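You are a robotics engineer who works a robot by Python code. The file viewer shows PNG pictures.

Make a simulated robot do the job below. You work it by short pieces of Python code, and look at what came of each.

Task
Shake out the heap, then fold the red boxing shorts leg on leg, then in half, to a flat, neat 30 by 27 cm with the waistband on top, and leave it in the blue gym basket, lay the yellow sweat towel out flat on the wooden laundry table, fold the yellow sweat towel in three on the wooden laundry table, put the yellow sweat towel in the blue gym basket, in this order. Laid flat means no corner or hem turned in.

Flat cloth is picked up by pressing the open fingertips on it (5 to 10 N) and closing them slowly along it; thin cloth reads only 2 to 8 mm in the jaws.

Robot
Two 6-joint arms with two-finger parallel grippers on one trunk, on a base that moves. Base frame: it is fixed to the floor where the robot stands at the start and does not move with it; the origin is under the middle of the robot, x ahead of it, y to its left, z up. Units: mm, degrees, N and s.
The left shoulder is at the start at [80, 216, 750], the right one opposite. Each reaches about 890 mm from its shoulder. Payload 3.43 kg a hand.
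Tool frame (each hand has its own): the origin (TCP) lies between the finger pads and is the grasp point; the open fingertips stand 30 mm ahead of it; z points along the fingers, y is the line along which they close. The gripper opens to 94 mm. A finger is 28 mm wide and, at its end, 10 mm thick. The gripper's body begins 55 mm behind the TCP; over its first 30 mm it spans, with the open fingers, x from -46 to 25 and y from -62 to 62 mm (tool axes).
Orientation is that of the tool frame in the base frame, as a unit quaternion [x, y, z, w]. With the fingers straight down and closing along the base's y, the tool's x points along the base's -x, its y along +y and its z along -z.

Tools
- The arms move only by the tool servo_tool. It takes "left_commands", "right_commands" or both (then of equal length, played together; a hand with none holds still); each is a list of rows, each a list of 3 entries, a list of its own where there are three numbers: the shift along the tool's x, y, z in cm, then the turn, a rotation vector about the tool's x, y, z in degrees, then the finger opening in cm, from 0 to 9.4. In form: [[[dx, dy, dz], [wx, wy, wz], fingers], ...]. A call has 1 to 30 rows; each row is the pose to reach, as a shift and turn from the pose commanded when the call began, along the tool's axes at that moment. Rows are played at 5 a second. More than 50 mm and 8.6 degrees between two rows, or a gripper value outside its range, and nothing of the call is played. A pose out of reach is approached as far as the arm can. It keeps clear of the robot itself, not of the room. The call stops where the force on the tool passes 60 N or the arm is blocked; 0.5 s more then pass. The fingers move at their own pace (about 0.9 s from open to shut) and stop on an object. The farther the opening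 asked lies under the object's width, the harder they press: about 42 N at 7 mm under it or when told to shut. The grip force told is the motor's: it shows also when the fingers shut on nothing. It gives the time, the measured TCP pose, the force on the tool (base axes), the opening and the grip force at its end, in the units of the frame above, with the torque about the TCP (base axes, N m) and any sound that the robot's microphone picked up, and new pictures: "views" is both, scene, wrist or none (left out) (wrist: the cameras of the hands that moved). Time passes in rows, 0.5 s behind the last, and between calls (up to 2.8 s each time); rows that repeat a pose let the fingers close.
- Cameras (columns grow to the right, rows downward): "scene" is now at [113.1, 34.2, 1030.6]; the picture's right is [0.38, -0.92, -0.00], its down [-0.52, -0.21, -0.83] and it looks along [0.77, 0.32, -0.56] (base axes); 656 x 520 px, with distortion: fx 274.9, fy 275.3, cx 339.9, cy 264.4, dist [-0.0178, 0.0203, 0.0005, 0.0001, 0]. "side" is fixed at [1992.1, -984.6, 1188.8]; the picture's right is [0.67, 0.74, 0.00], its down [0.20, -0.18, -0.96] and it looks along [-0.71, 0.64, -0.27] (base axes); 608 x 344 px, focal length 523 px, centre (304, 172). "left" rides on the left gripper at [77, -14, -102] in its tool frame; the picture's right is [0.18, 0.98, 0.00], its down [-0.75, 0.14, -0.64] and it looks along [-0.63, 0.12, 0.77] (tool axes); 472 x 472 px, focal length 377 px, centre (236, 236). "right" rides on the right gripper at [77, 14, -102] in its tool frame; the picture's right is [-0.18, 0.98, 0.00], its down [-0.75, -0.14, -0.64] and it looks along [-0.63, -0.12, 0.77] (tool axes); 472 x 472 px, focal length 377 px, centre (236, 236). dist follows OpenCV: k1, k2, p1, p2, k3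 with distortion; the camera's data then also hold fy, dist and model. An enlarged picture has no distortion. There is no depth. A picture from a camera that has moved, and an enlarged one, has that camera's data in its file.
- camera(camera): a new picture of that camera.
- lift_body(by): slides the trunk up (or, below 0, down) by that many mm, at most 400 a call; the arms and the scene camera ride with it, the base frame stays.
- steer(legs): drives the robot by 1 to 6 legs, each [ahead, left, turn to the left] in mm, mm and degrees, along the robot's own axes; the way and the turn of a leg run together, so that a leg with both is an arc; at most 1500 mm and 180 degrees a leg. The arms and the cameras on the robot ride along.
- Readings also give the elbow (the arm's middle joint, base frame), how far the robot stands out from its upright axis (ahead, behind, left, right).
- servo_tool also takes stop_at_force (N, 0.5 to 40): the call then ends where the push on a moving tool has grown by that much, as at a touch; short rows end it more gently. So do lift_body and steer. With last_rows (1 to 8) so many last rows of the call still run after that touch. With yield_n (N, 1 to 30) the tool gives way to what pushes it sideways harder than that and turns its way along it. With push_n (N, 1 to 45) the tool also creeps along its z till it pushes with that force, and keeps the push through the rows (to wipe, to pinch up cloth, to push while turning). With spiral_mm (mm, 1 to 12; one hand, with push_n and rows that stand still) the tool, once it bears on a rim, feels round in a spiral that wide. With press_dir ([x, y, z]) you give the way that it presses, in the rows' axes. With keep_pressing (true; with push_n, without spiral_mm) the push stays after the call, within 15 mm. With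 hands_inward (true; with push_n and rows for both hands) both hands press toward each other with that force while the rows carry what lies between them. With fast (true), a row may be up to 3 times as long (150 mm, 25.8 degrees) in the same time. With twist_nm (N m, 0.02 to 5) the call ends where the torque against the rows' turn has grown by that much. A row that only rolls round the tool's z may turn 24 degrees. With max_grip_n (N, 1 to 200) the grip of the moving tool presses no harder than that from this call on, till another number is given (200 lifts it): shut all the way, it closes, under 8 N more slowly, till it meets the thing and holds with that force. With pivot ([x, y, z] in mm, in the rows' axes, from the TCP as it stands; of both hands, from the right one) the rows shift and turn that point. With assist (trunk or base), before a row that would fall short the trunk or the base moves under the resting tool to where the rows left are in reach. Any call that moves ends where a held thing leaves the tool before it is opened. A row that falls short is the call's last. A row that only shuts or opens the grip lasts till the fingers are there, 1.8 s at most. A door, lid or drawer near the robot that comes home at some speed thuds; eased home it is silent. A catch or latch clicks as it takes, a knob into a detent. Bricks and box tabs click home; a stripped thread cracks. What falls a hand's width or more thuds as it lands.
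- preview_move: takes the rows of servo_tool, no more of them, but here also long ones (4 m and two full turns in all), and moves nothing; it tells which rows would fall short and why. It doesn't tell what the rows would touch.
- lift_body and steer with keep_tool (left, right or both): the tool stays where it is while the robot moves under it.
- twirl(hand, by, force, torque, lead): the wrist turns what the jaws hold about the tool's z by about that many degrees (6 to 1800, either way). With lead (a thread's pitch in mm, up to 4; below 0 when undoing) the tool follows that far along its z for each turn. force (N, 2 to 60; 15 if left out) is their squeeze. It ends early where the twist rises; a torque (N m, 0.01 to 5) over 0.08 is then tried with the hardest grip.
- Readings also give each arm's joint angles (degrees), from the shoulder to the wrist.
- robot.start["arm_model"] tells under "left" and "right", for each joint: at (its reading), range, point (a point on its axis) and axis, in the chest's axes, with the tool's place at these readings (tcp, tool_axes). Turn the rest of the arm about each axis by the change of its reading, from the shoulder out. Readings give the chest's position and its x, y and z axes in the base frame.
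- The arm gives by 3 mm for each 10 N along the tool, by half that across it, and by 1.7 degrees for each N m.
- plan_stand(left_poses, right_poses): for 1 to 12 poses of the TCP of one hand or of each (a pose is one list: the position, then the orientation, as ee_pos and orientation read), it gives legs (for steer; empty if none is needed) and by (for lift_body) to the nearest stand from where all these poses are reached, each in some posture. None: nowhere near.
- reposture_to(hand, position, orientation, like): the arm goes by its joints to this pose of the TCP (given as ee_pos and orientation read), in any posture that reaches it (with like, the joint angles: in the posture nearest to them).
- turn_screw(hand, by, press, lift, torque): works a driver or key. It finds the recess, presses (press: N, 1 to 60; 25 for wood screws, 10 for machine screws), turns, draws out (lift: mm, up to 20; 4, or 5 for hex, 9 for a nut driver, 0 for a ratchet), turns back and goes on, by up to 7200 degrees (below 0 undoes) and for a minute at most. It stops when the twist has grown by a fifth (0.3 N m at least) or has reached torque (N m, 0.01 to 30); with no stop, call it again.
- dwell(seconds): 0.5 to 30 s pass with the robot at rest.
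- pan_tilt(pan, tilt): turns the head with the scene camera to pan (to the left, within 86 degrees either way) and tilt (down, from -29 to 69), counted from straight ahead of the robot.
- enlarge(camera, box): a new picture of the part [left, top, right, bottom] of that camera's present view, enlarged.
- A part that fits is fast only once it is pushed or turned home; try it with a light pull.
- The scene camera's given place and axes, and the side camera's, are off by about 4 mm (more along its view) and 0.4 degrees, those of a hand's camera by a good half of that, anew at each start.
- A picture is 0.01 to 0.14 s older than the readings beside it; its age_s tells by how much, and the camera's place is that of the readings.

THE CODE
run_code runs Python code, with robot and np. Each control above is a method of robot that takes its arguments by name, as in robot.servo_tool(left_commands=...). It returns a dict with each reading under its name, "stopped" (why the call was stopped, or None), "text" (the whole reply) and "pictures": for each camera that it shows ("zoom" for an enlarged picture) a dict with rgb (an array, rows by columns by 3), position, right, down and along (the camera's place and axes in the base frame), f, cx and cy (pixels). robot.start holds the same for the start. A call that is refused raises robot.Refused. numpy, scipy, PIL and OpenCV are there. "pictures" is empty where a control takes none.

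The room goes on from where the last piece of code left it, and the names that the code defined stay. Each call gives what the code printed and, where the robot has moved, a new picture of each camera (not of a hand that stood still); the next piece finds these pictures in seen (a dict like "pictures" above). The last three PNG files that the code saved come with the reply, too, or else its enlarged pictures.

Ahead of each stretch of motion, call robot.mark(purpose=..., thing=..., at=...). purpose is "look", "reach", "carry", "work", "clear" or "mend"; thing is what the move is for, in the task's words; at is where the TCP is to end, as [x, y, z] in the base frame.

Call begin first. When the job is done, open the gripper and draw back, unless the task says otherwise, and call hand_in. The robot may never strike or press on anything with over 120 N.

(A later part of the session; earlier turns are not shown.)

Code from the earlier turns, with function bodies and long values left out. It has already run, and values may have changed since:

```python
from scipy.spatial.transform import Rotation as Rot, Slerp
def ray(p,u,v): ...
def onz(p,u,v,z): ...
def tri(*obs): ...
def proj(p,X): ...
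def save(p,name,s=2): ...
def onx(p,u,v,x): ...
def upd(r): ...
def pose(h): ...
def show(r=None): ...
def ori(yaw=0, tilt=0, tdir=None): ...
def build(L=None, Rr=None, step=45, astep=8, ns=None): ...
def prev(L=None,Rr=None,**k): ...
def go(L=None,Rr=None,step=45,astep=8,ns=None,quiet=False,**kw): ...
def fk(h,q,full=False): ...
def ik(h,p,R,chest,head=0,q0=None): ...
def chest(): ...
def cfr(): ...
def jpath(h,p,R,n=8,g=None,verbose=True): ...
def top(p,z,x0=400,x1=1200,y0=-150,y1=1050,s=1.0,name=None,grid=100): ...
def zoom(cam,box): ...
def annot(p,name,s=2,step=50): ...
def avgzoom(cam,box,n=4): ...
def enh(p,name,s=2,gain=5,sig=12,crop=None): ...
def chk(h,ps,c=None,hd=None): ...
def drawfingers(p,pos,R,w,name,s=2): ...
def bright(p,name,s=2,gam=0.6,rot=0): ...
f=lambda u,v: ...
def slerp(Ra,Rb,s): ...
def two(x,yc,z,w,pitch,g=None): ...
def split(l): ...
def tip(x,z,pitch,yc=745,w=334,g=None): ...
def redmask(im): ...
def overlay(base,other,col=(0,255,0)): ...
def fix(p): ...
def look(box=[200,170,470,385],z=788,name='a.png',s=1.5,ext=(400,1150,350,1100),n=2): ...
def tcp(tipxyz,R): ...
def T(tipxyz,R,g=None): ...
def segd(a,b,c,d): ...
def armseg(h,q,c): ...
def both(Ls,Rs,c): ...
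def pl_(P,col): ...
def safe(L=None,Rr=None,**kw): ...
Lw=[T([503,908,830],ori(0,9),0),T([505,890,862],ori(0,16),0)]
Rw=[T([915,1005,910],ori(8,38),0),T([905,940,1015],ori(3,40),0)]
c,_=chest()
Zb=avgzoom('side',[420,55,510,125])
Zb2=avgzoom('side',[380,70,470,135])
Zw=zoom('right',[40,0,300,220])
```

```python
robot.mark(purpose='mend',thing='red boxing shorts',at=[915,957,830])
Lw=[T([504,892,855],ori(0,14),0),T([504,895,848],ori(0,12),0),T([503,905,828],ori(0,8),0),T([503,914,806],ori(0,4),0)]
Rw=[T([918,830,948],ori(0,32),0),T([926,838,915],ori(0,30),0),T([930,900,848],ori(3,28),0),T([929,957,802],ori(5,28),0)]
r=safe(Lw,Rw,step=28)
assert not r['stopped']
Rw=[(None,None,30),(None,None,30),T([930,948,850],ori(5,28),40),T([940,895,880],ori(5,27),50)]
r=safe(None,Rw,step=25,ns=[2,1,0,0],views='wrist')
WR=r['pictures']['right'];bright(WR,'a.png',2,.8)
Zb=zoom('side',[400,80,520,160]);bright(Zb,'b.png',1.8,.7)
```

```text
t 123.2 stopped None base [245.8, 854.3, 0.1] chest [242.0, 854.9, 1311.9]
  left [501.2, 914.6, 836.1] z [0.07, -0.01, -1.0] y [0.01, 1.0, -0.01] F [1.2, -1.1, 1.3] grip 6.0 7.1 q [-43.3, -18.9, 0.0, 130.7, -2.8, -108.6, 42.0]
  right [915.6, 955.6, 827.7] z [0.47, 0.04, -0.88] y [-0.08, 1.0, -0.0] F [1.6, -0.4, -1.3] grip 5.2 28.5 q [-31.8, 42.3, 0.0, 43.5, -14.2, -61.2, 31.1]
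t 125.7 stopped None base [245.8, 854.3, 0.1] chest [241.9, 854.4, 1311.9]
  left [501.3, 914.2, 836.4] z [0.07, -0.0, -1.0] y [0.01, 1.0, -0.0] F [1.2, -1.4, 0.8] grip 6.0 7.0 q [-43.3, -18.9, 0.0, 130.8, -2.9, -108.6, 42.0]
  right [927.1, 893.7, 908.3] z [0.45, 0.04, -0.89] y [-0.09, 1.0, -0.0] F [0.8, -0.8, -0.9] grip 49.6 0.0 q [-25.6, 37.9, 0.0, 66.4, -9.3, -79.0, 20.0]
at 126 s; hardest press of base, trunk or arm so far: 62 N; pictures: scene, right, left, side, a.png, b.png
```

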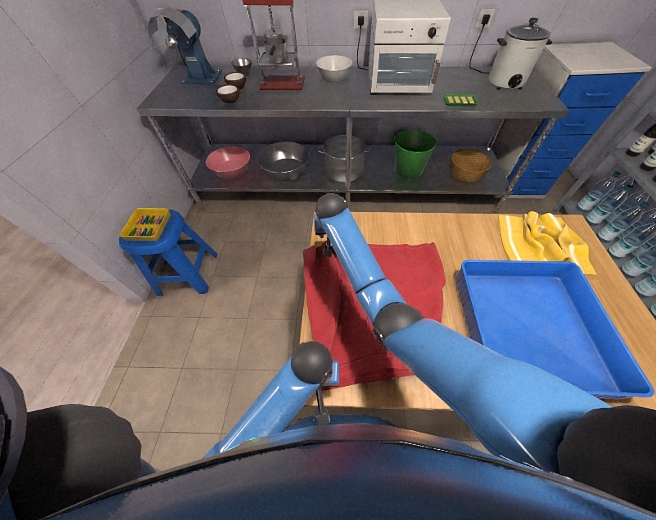

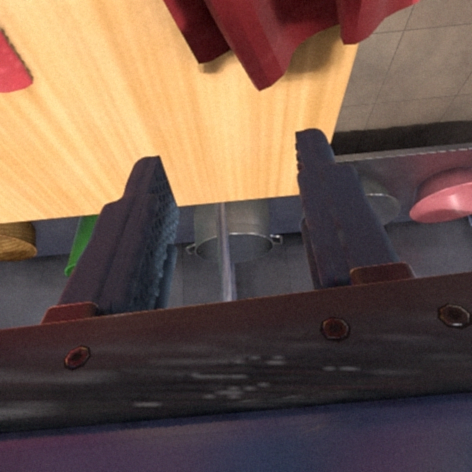

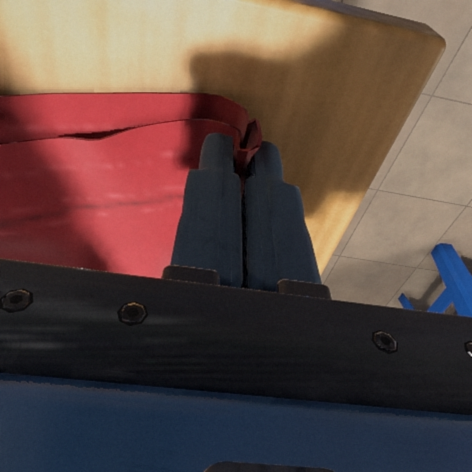

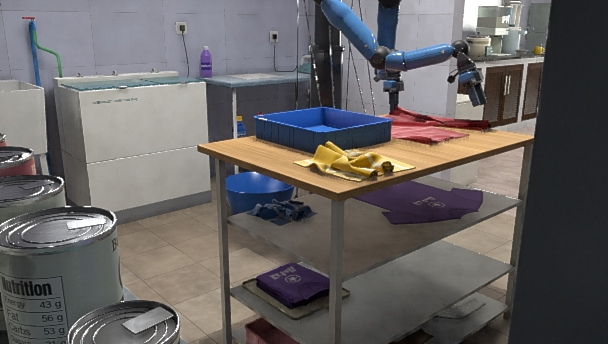

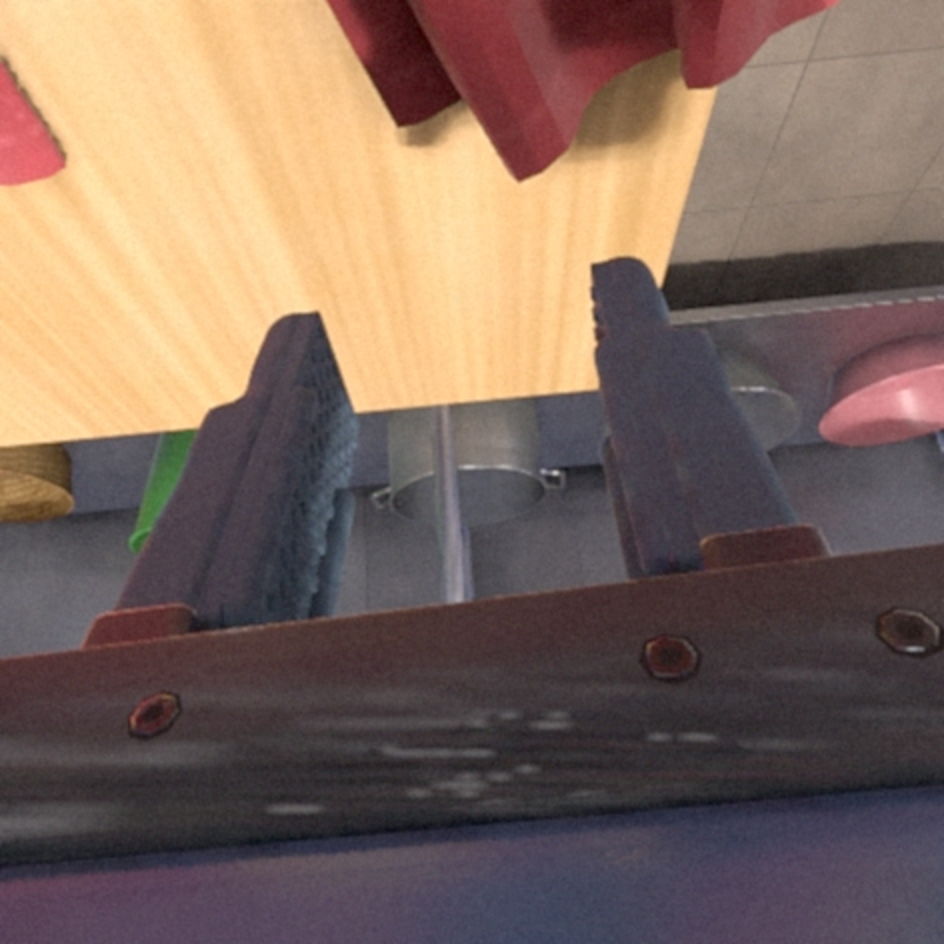

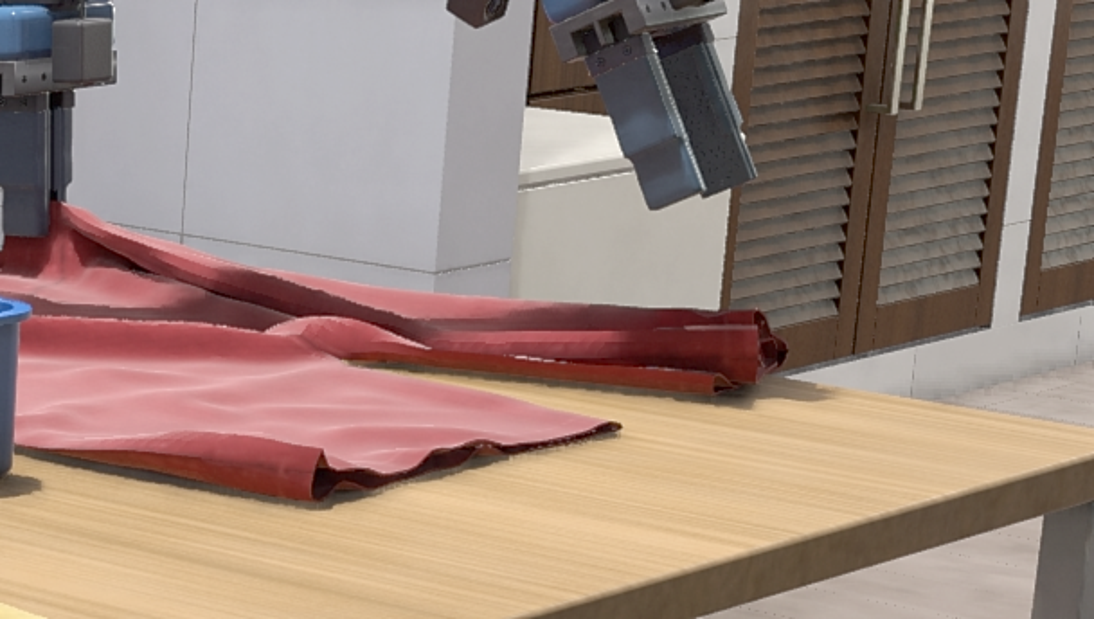

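```python
Zs=fix(avgzoom('scene',[280,225,390,313]));bright(Zs,'a.png',2,.7)
Zw=avgzoom('right',[140,0,440,120]);bright(Zw,'b.png',2,.6,180)
Zb=avgzoom('side',[450,100,510,140]);bright(Zb,'c.png',2,.6)
for u,v in[(520,178),(400,125),(465,100),(575,135),(610,80),(690,87),(835,5)]:
    print((u,v),[onz(WR,u/2,v/2,z).round() for z in(788,800,815)])
```

```text
(520, 178) [array([993., 913., 788.]), array([981., 912., 800.]), array([966., 911., 815.])]
(400, 125) [array([968., 879., 788.]), array([958., 881., 800.]), array([944., 882., 815.])]
(465, 100) [array([962., 898., 788.]), array([952., 898., 800.]), array([940., 898., 815.])]
(575, 135) [array([979., 930., 788.]), array([968., 927., 800.]), array([954., 925., 815.])]
(610, 80) [array([962., 938., 788.]), array([951., 935., 800.]), array([939., 932., 815.])]
(690, 87) [array([967., 961., 788.]), array([957., 957., 800.]), array([943., 951., 815.])]
(835, 5) [array([947., 994., 788.]), array([938., 987., 800.]), array([927., 979., 815.])]
at 126 s; hardest press of base, trunk or arm so far: 62 N; pictures: a.png, b.png, c.png
```

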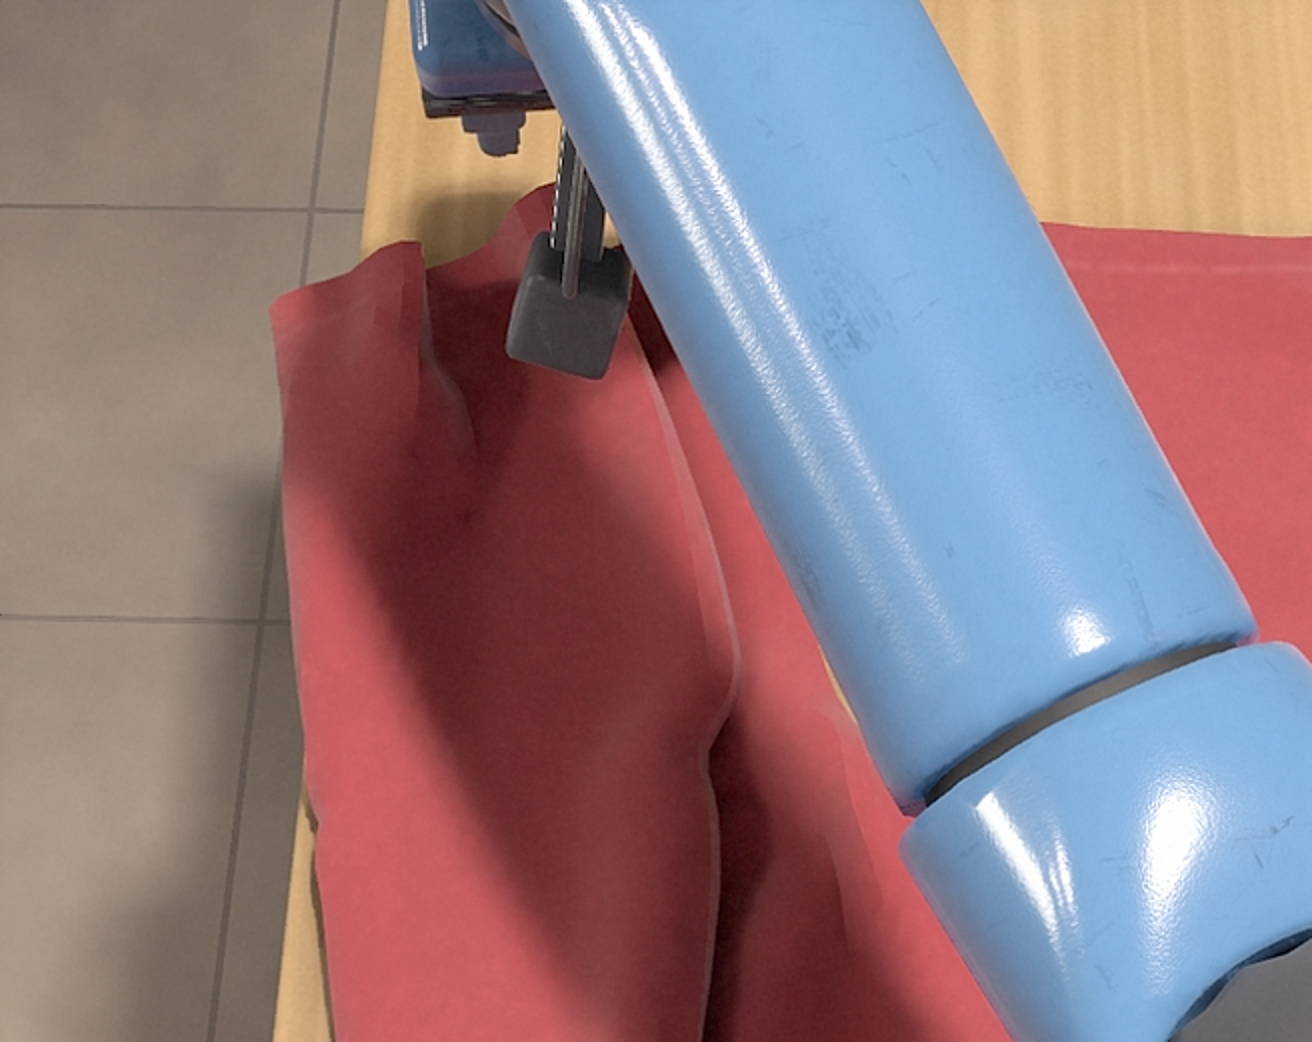

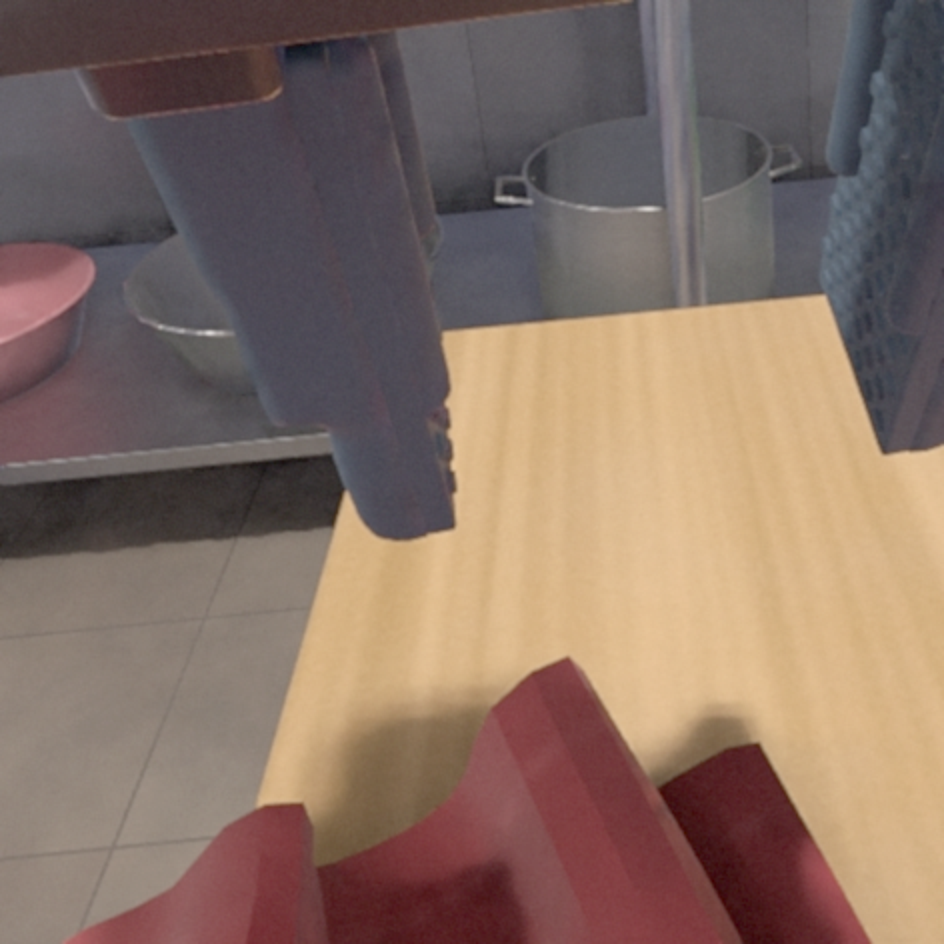

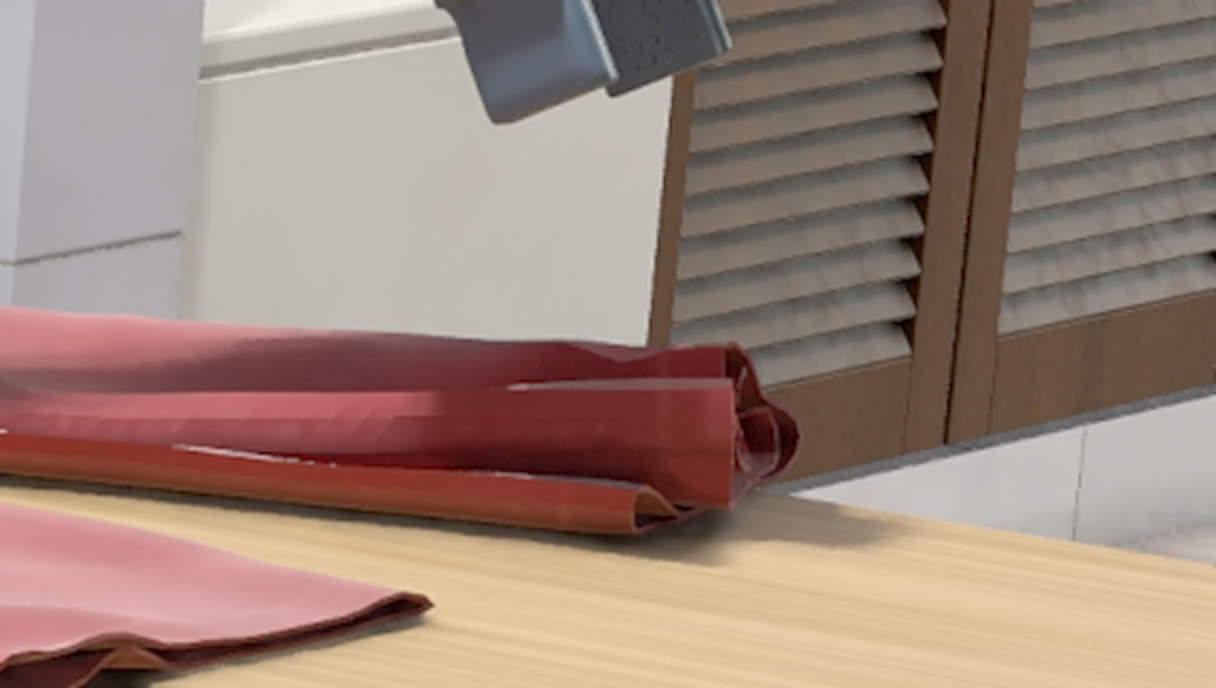

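```python
p,R=pose('right')
for c in ([12,-35,30],[-12,-35,30],[-12,-25,30],[12,25,30],[-12,25,30]):
    print(c,(proj(Zb,p+R.apply(c))[0]*2).round())
off=np.array([490,123])-proj(Zb,p+R.apply([12,-34,30]))[0]*2;print(off)
g=lambda u,v:(Zb,(u-off[0])/2,(v-off[1])/2)
w=lambda u,v:(Zw,471.5-u/2,471.5-v/2)
print('roll top',tri(g(731,380),w(568,658)))
print('inner top',tri(g(640,486),w(758,745)))
print('inner bottom on table', onz(*g(632,531),784), 'roll bottom',onx(*g(731,505),955))
```

```text
[12, -35, 30] [504. 139.]
[-12, -35, 30] [599. 101.]
[-12, -25, 30] [619.  96.]
[12, 25, 30] [620. 110.]
[-12, 25, 30] [714.  73.]
[-16.4 -16. ]
roll top (array([968.7, 911. , 814.9]), [1.4, 1.4])
inner top (array([965.2, 880.1, 793.9]), [1.8, 1.8])
inner bottom on table [964.8 882.4 784. ] roll bottom [955.  944.2 780.4]
at 126 s; hardest press of base, trunk or arm so far: 62 N; pictures: none, as the robot has not moved
```

```python
robot.mark(purpose='mend',thing='red boxing shorts',at=[935,907,828])
Rg=ori(8,24)
Rw=[T([944,907,835],Rg,42),T([946,908,800],Rg,42),(None,None,0)]
r=safe(None,Rw,step=[20,12,20],ns=[0,0,4],views='wrist')
WR=r['pictures']['right'];bright(WR,'a.png',2,.7)
assert not r['stopped']
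Lw=[T([503,912,815],ori(0,6),0),T([504,902,840],ori(0,11),0),T([505,890,860],ori(0,16),0)]
Rw=[T([942,915,850],ori(8,28),0),T([935,935,930],ori(8,35),0),T([925,925,1010],ori(3,40),0)]
r=safe(Lw,Rw,step=25,views='wrist')
Zb=zoom('side',[350,40,560,170]);bright(Zb,'b.png',1.6,.7)
```

```text
t 133.6 stopped None base [245.8, 854.3, 0.1] chest [241.9, 854.6, 1311.9]
  left [501.3, 914.3, 836.4] z [0.07, -0.0, -1.0] y [0.01, 1.0, -0.0] F [1.2, -1.7, 0.8] grip 6.0 7.0 q [-43.3, -18.9, 0.0, 130.8, -2.9, -108.6, 42.0]
  right [933.3, 906.5, 827.2] z [0.4, 0.06, -0.91] y [-0.13, 0.99, 0.0] F [1.5, -1.5, -0.9] grip 3.2 4.1 q [-25.8, 42.7, 0.0, 43.9, -8.1, -63.9, 20.4]
t 136.1 stopped None base [245.8, 854.3, 0.1] chest [241.9, 854.5, 1311.9]
  left [496.7, 889.2, 888.4] z [0.27, 0.0, -0.96] y [-0.01, 1.0, 0.0] F [1.3, -1.0, -0.7] grip 6.0 7.0 q [-56.9, -17.6, 0.0, 138.4, -14.4, -111.5, 50.7]
  right [905.7, 923.9, 1032.7] z [0.65, 0.03, -0.76] y [-0.05, 1.0, -0.0] F [-0.1, -0.1, -3.6] grip 3.2 4.2 q [-31.6, 36.7, 0.0, 87.2, -18.2, -87.5, 23.5]
at 136 s; hardest press of base, trunk or arm so far: 62 N; pictures: scene, right, left, side, a.png, b.png
```

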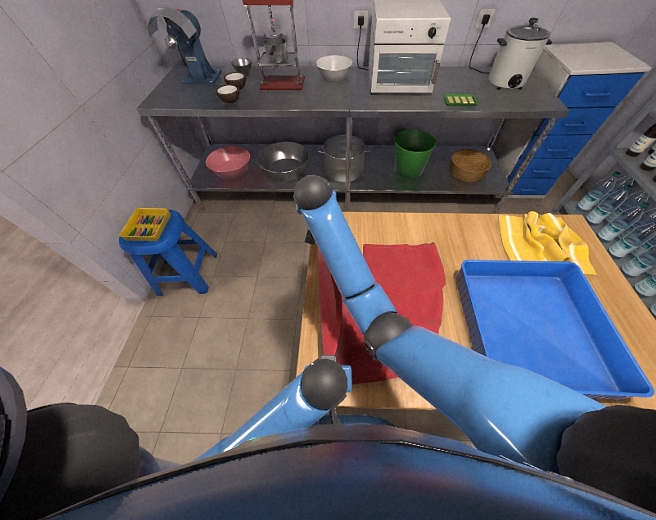

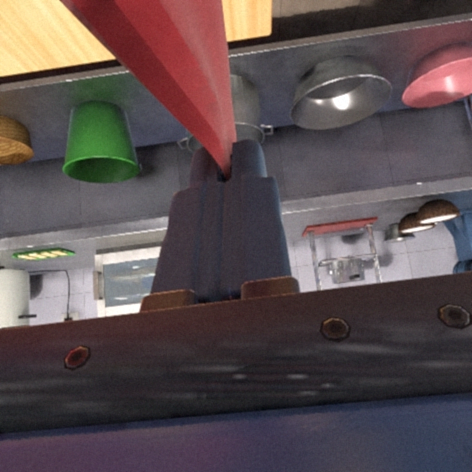

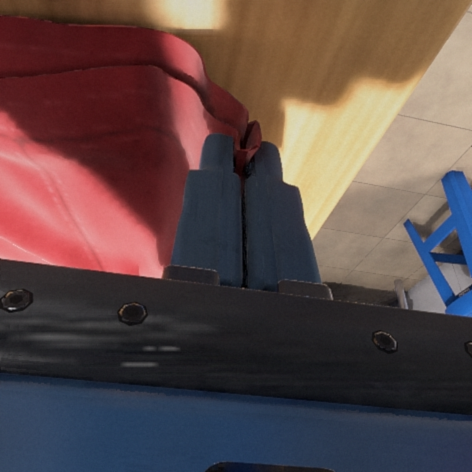

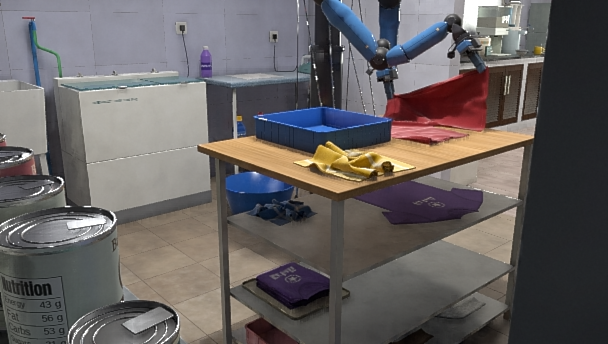

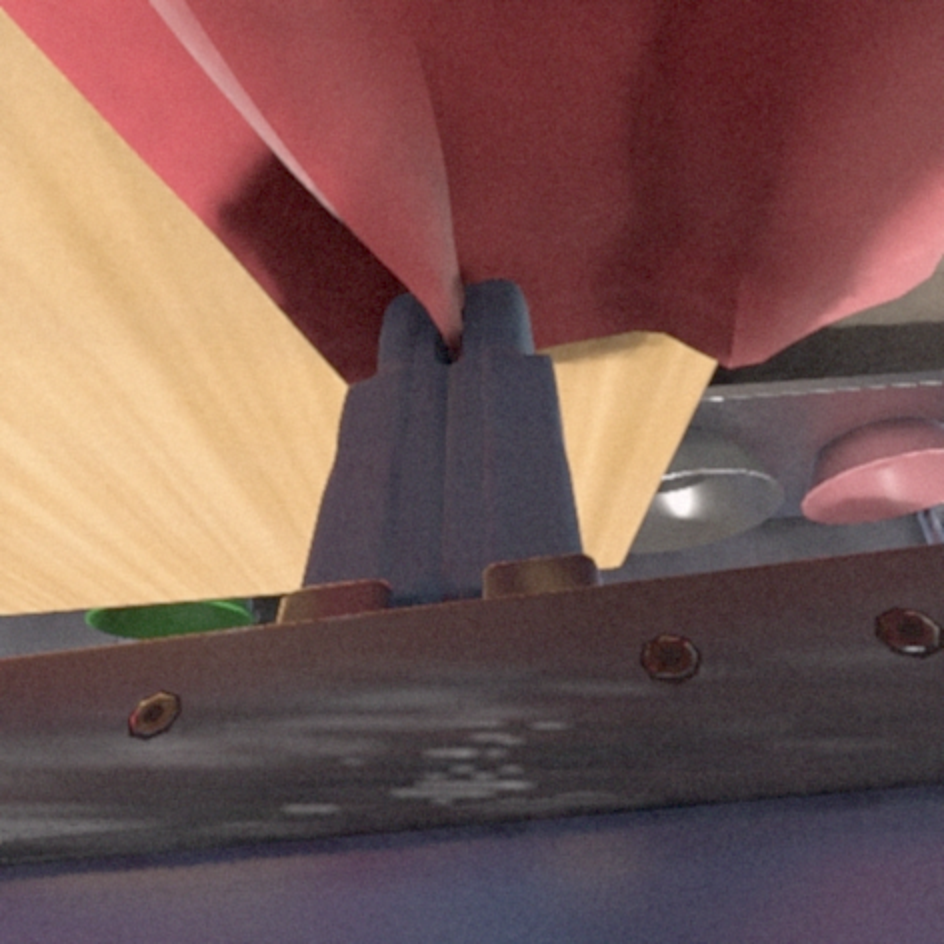

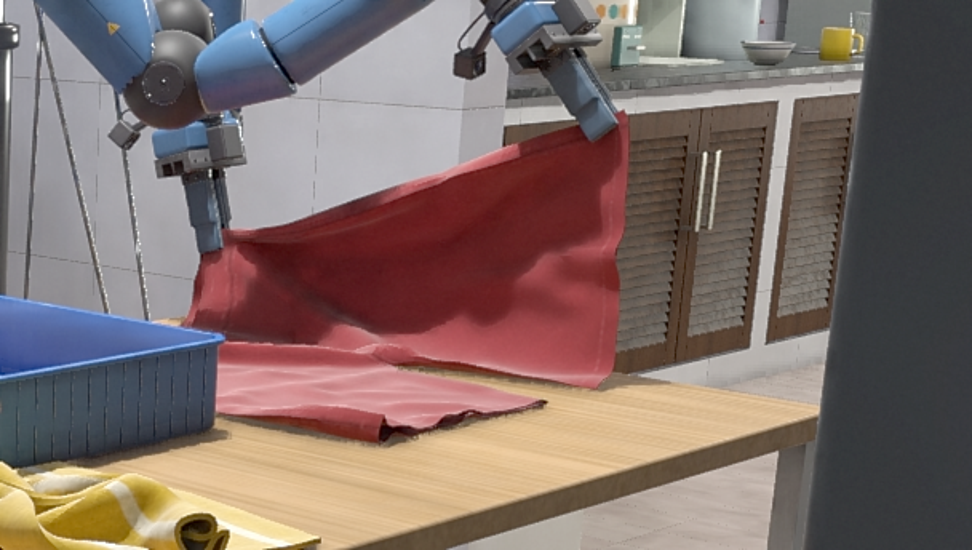

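```python
robot.mark(purpose='work',thing='red boxing shorts',at=[915,680,985])
r=safe(None,[T([935,915,960],ori(0,35),0)],step=25)
assert not r['stopped']
r=upd(robot.steer(legs=[[0,-240,0]]));show()
Zt=look([200,215,450,410],name='a.png')
Zb=zoom('side',[350,40,560,170]);bright(Zb,'b.png',1.6,.7)
WL=robot.camera(camera='left')['pictures']['left'];top(WL,790,400,750,450,850,2.5,name='c.png',grid=50);
```

```text
t 137.1 stopped None base [245.8, 854.3, 0.1] chest [242.1, 854.5, 1311.9]
  left [496.8, 889.4, 888.2] z [0.27, 0.0, -0.96] y [-0.01, 1.0, 0.0] F [1.5, -1.0, -0.7] grip 6.0 6.8 q [-56.8, -17.7, 0.0, 138.3, -14.3, -111.4, 50.7]
  right [917.8, 915.5, 984.4] z [0.57, 0.0, -0.82] y [-0.0, 1.0, -0.0] F [-0.4, -0.8, -0.2] grip 3.2 3.8 q [-30.0, 37.6, 0.0, 78.2, -16.7, -85.0, 26.7]
t 143.8 stopped stopped in leg 1: the robot was blocked (no touch is felt but through what it carries); the commanded pose is now the measured one base [242.8, 769.6, 0.1] chest [240.4, 770.7, 1311.9]
  left [495.0, 805.9, 888.3] z [0.27, 0.01, -0.96] y [-0.01, 1.0, 0.0] F [1.5, -0.3, -0.3] grip 6.0 6.8 q [-56.8, -17.7, 0.0, 138.3, -14.4, -111.4, 50.7]
  right [916.1, 832.9, 984.5] z [0.57, 0.0, -0.82] y [-0.0, 1.0, -0.0] F [-1.3, 0.0, -0.6] grip 3.2 4.6 q [-30.0, 37.6, 0.0, 78.3, -16.6, -84.9, 26.7]
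at 144 s; hardest press of base, trunk or arm so far: 62 N; pictures: scene, right, left, side, a.png, b.png, c.png
```

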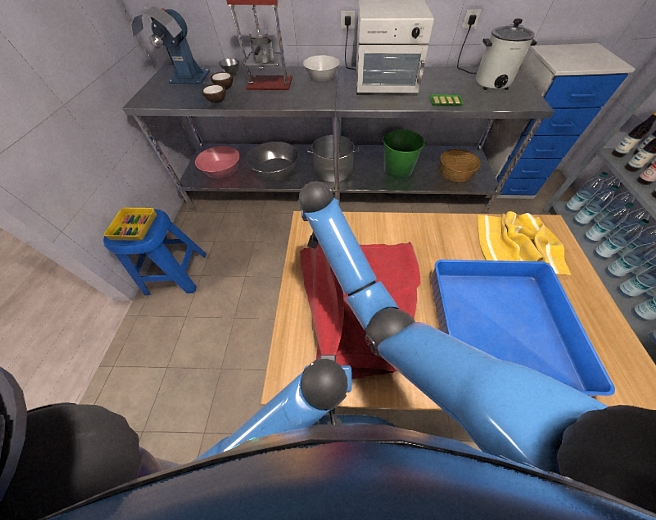

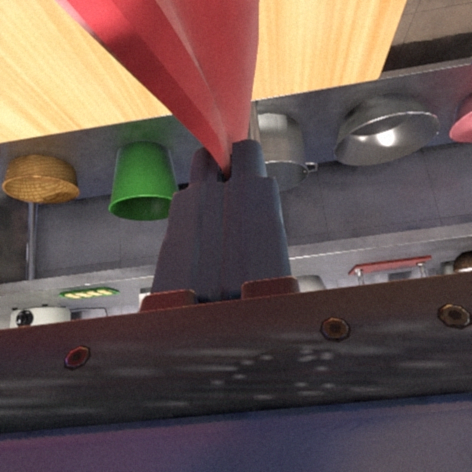

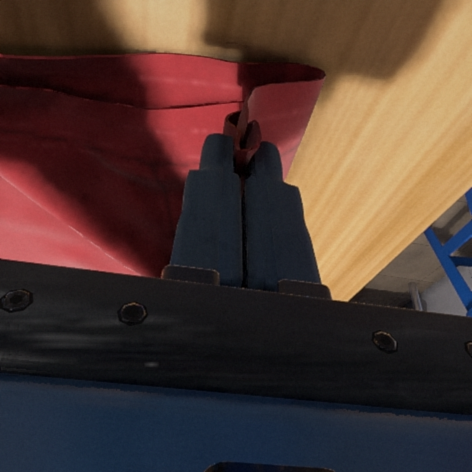

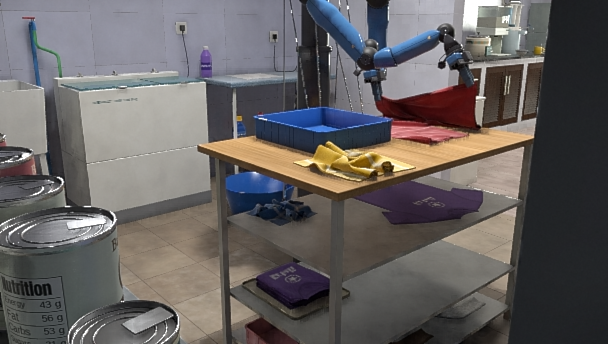

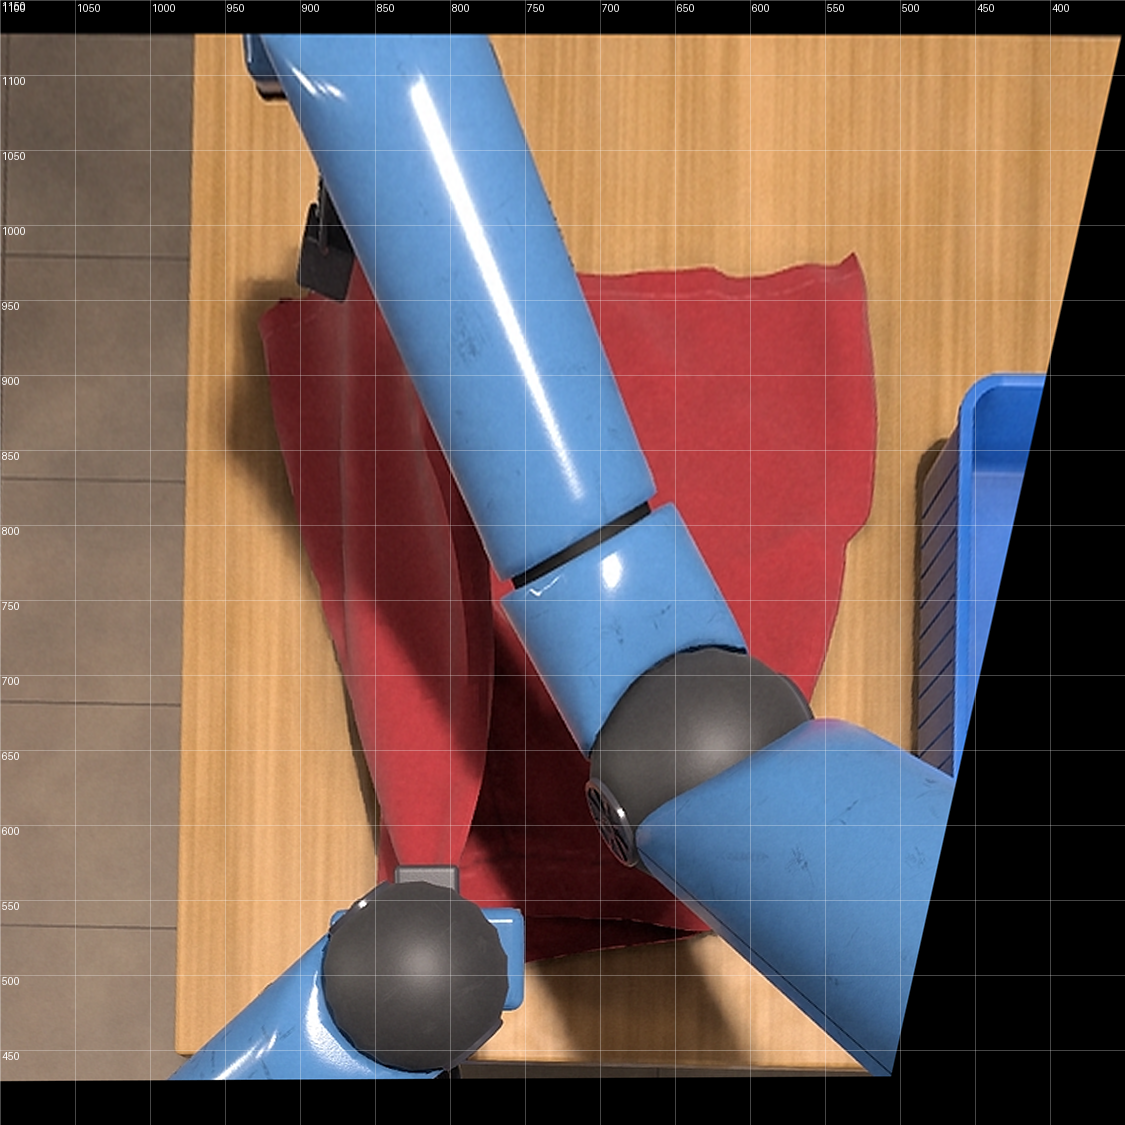

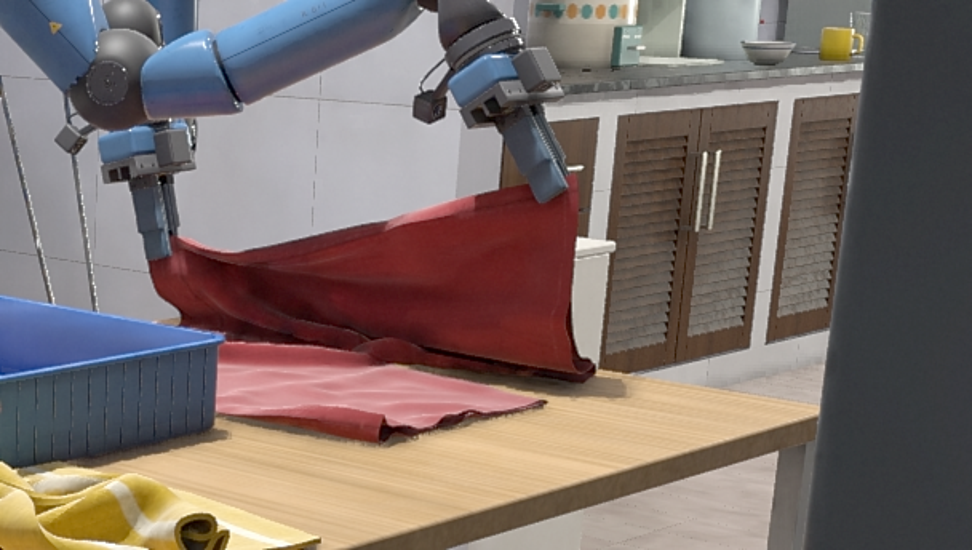

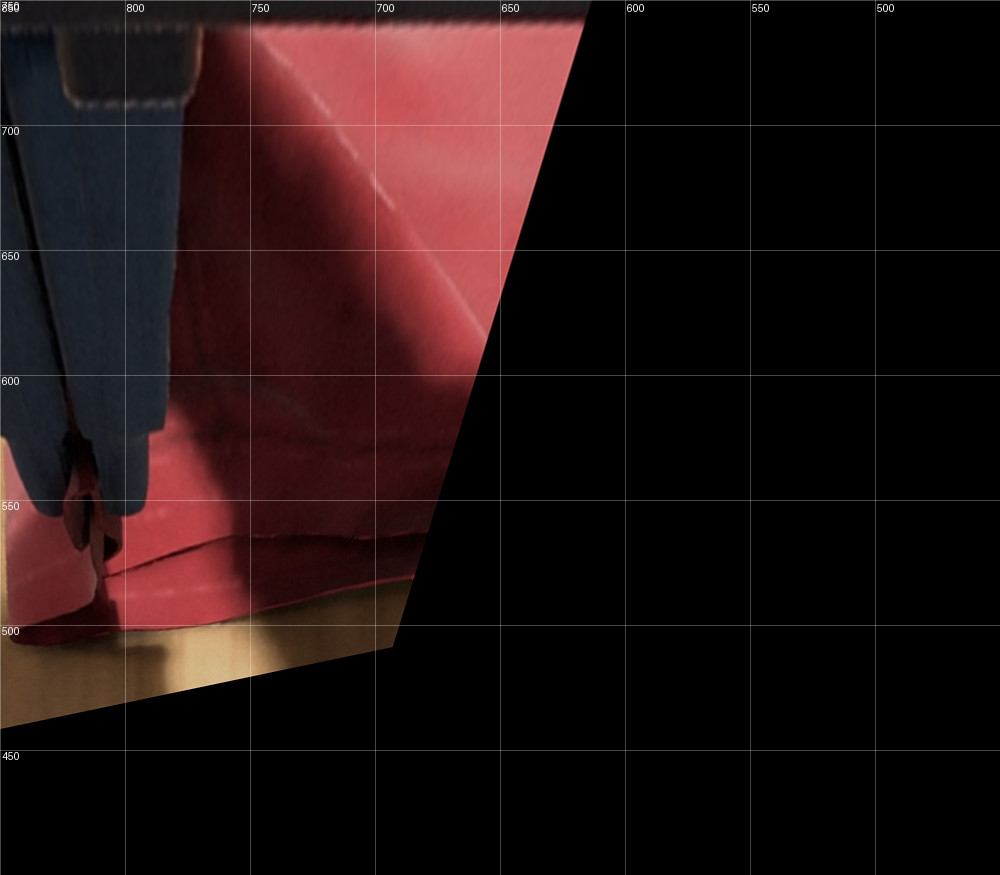

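```python
def lean(fw,lf,yaw=0):
    # fingertips forward by fw and to the left by lf degrees
    return Rot.from_rotvec(np.radians([lf,-fw,0]))*ori(yaw)
print(lean(0,-25).apply([0,0,1]))
Lw=[T([520,745,878],lean(12,-12,3),0),T([545,675,858],lean(8,-25,8),0)]
Rw=[T([942,725,955],lean(30,3),0),T([950,625,892],lean(24,10),0)]
Le=T([558,628,812],lean(4,-26,10),0);Re=T([953,548,812],lean(20,15),0)
c,_=chest();both(Lw+[Le],Rw+[Re],c)
robot.mark(purpose='work',thing='red boxing shorts',at=[942,540,840])
r=safe(Lw,Rw,step=25,views='wrist')
Zt=look([220,215,450,410],name='a.png')
Zb=zoom('side',[350,60,520,170]);bright(Zb,'b.png',1.6,.7)
WL=r['pictures']['left'];top(WL,792,400,750,450,850,2.5,name='c.png',grid=50);
```

```text
[ 0.  -0.4 -0.9]
L [ -52.  -11.  137.   -2. -108.   54.] 0 R [-17.  34.  85.  -6. -90.  16.] 0 clear 45
L [-48.  -7. 126.  11. -95.  59.] 0 R [ -3.  32.  78.   8. -86.   4.] 0 clear 56
L [-49.  -2. 112.  14. -87.  61.] 0 R [  7.  35.  60.  17. -77.  -8.] 0 clear 77
t 146.2 stopped None base [242.5, 769.8, 0.1] chest [240.7, 770.2, 1311.9]
  left [541.6, 687.2, 885.3] z [0.13, -0.42, -0.9] y [-0.11, 0.89, -0.43] F [1.0, 1.3, 0.7] grip 5.6 5.6 q [-47.8, -6.9, 0.0, 126.0, 10.7, -95.0, 58.9]
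  right [938.2, 619.9, 918.3] z [0.4, 0.17, -0.9] y [-0.04, 0.99, 0.17] F [0.7, 0.7, -0.9] grip 3.2 4.4 q [-3.1, 32.3, 0.0, 78.4, 8.4, -86.1, 4.5]
at 146 s; hardest press of base, trunk or arm so far: 62 N; pictures: scene, right, left, side, a.png, b.png, c.png
```

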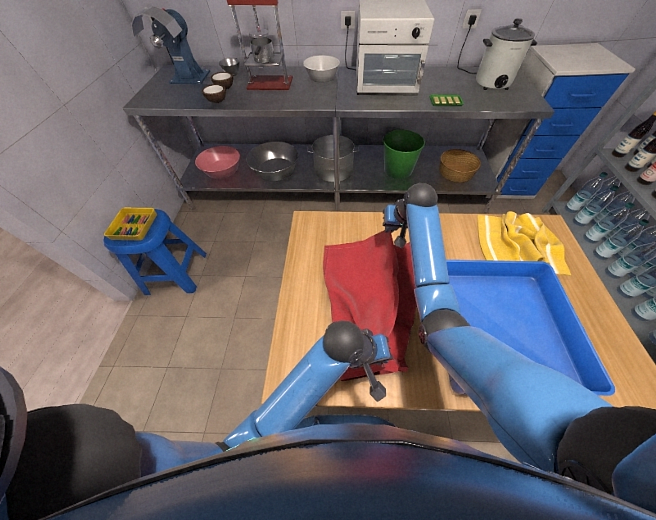

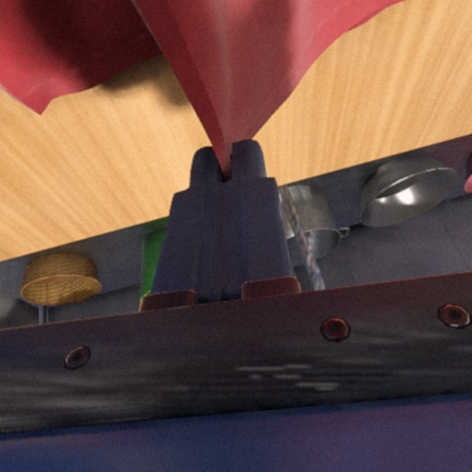

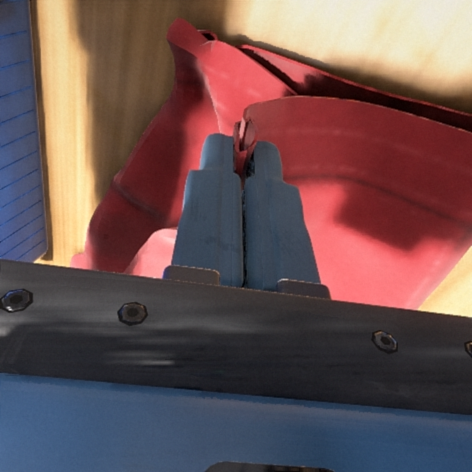

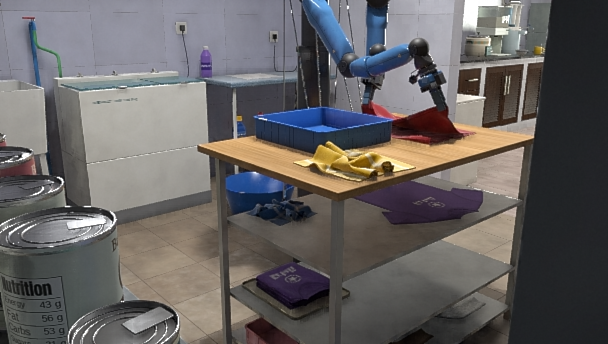

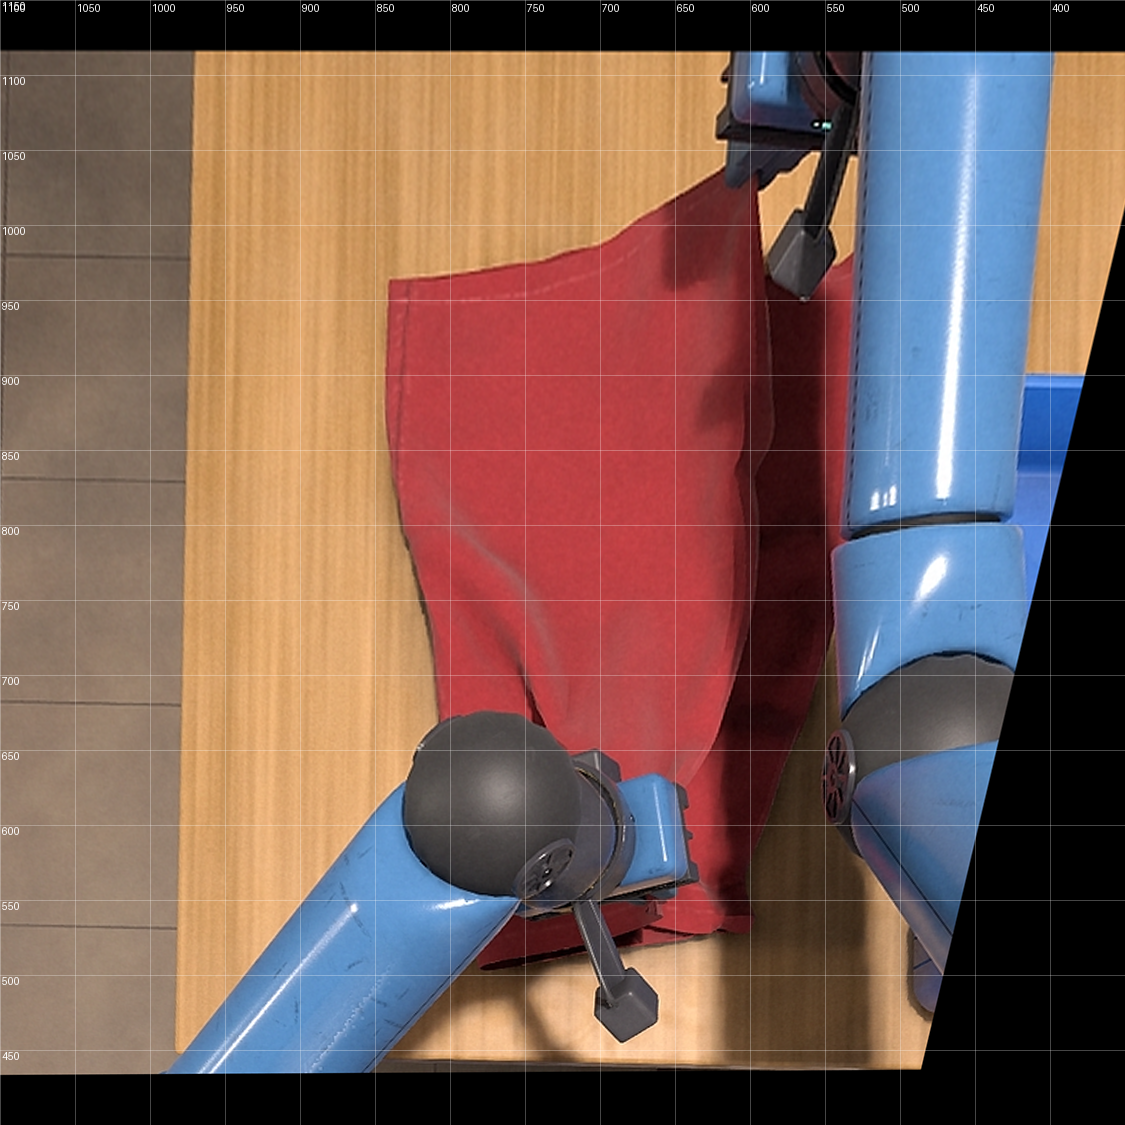

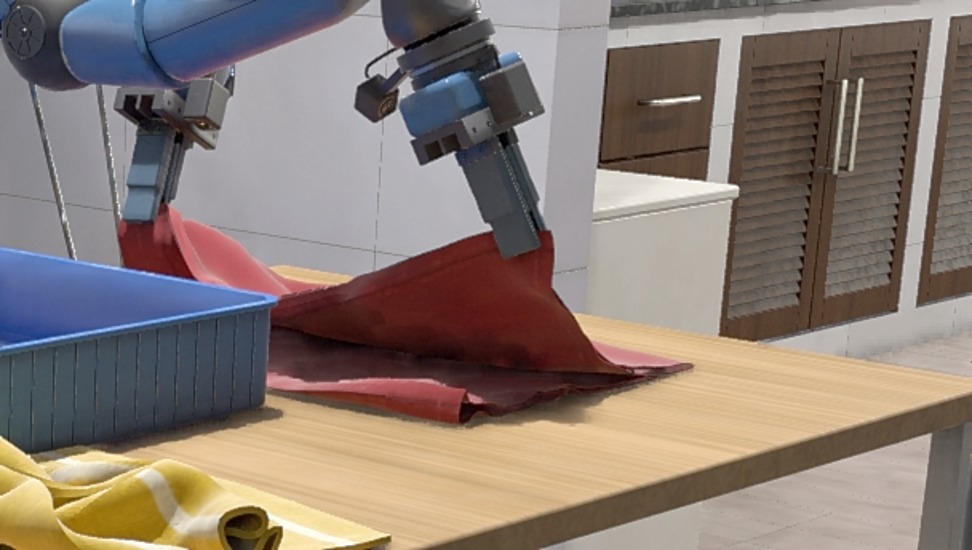

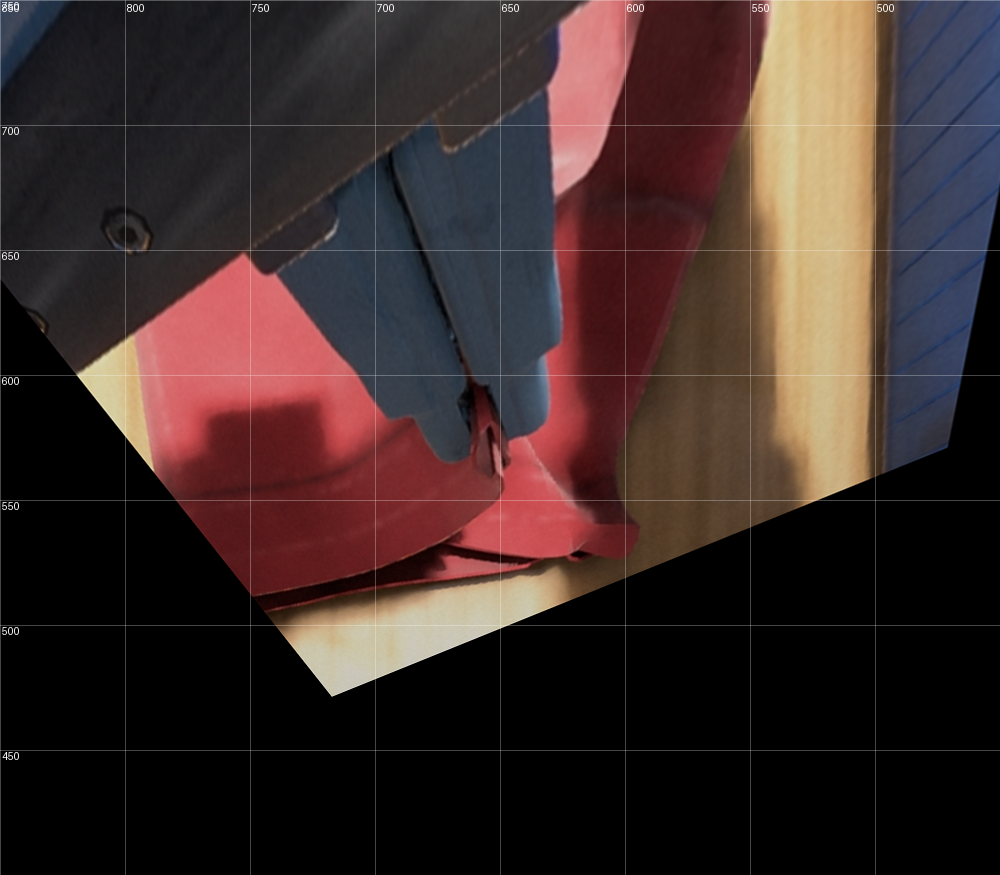

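```python
RLe=lean(4,-22,10);RRe=lean(18,10)
Lw=[T([548,642,832],lean(6,-24,9),0),T([549,622,808],RLe,0)]
Rw=[T([952,572,842],lean(20,10),0),T([953,539,806],RRe,0)]
c,_=chest();both(Lw,Rw,c)
r=safe(Lw,Rw,step=18,views='wrist')
assert not r['stopped']
WL0=r['pictures']['left'];WR0=r['pictures']['right']
robot.mark(purpose='clear',thing='red boxing shorts',at=[540,720,920])
Lw=[(None,None,26),T([548,612,822],RLe,30),T([545,612,850],lean(8,-22,10),36),T([545,700,890],lean(14,-20,0),50)]
Rw=[(None,None,26),T([953,530,820],RRe,30),T([950,525,860],lean(20,8),36),T([820,500,960],lean(25,0),50)]
r=safe(Lw,Rw,step=[20,12,20,35],ns=[2,0,0,0],views='wrist')
Zt=look([220,215,450,410],name='a.png')
Zb=zoom('side',[370,80,500,160]);bright(Zb,'b.png',1.8,.7)
```

```text
L [-51.  -3. 118.  10. -92.  62.] 0 R [  2.  34.  67.  11. -82.  -2.] 0 clear 59
L [-52.   0. 110.  10. -90.  64.] 0 R [  6.  36.  58.  12. -77.  -7.] 0 clear 62
t 148.4 stopped None base [242.5, 769.8, 0.1] chest [240.3, 770.5, 1312.0]
  left [546.2, 634.1, 834.9] z [0.08, -0.38, -0.92] y [-0.15, 0.91, -0.38] F [1.2, 0.9, 0.3] grip 5.6 6.3 q [-52.7, -0.2, 0.0, 110.4, 9.7, -89.7, 64.0]
  right [943.9, 534.1, 835.0] z [0.31, 0.18, -0.93] y [-0.03, 0.98, 0.18] F [-0.6, 0.3, -1.0] grip 3.2 4.1 q [6.0, 36.0, 0.0, 58.2, 12.2, -77.2, -6.8]
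t 156.6 stopped None base [242.5, 769.8, 0.1] chest [240.7, 770.4, 1311.9]
  left [538.9, 709.4, 918.3] z [0.23, -0.34, -0.91] y [0.04, 0.94, -0.34] F [1.6, 1.1, 0.2] grip 49.6 0.1 q [-50.6, -7.1, 0.0, 133.4, 2.1, -102.2, 51.2]
  right [808.1, 500.2, 986.7] z [0.42, -0.0, -0.91] y [0.0, 1.0, -0.0] F [0.6, -1.7, 0.1] grip 50.4 0.0 q [7.8, 18.4, 0.0, 115.5, 3.1, -109.0, -6.1]
at 157 s; hardest press of base, trunk or arm so far: 62 N; pictures: scene, right, left, side, a.png, b.png
```

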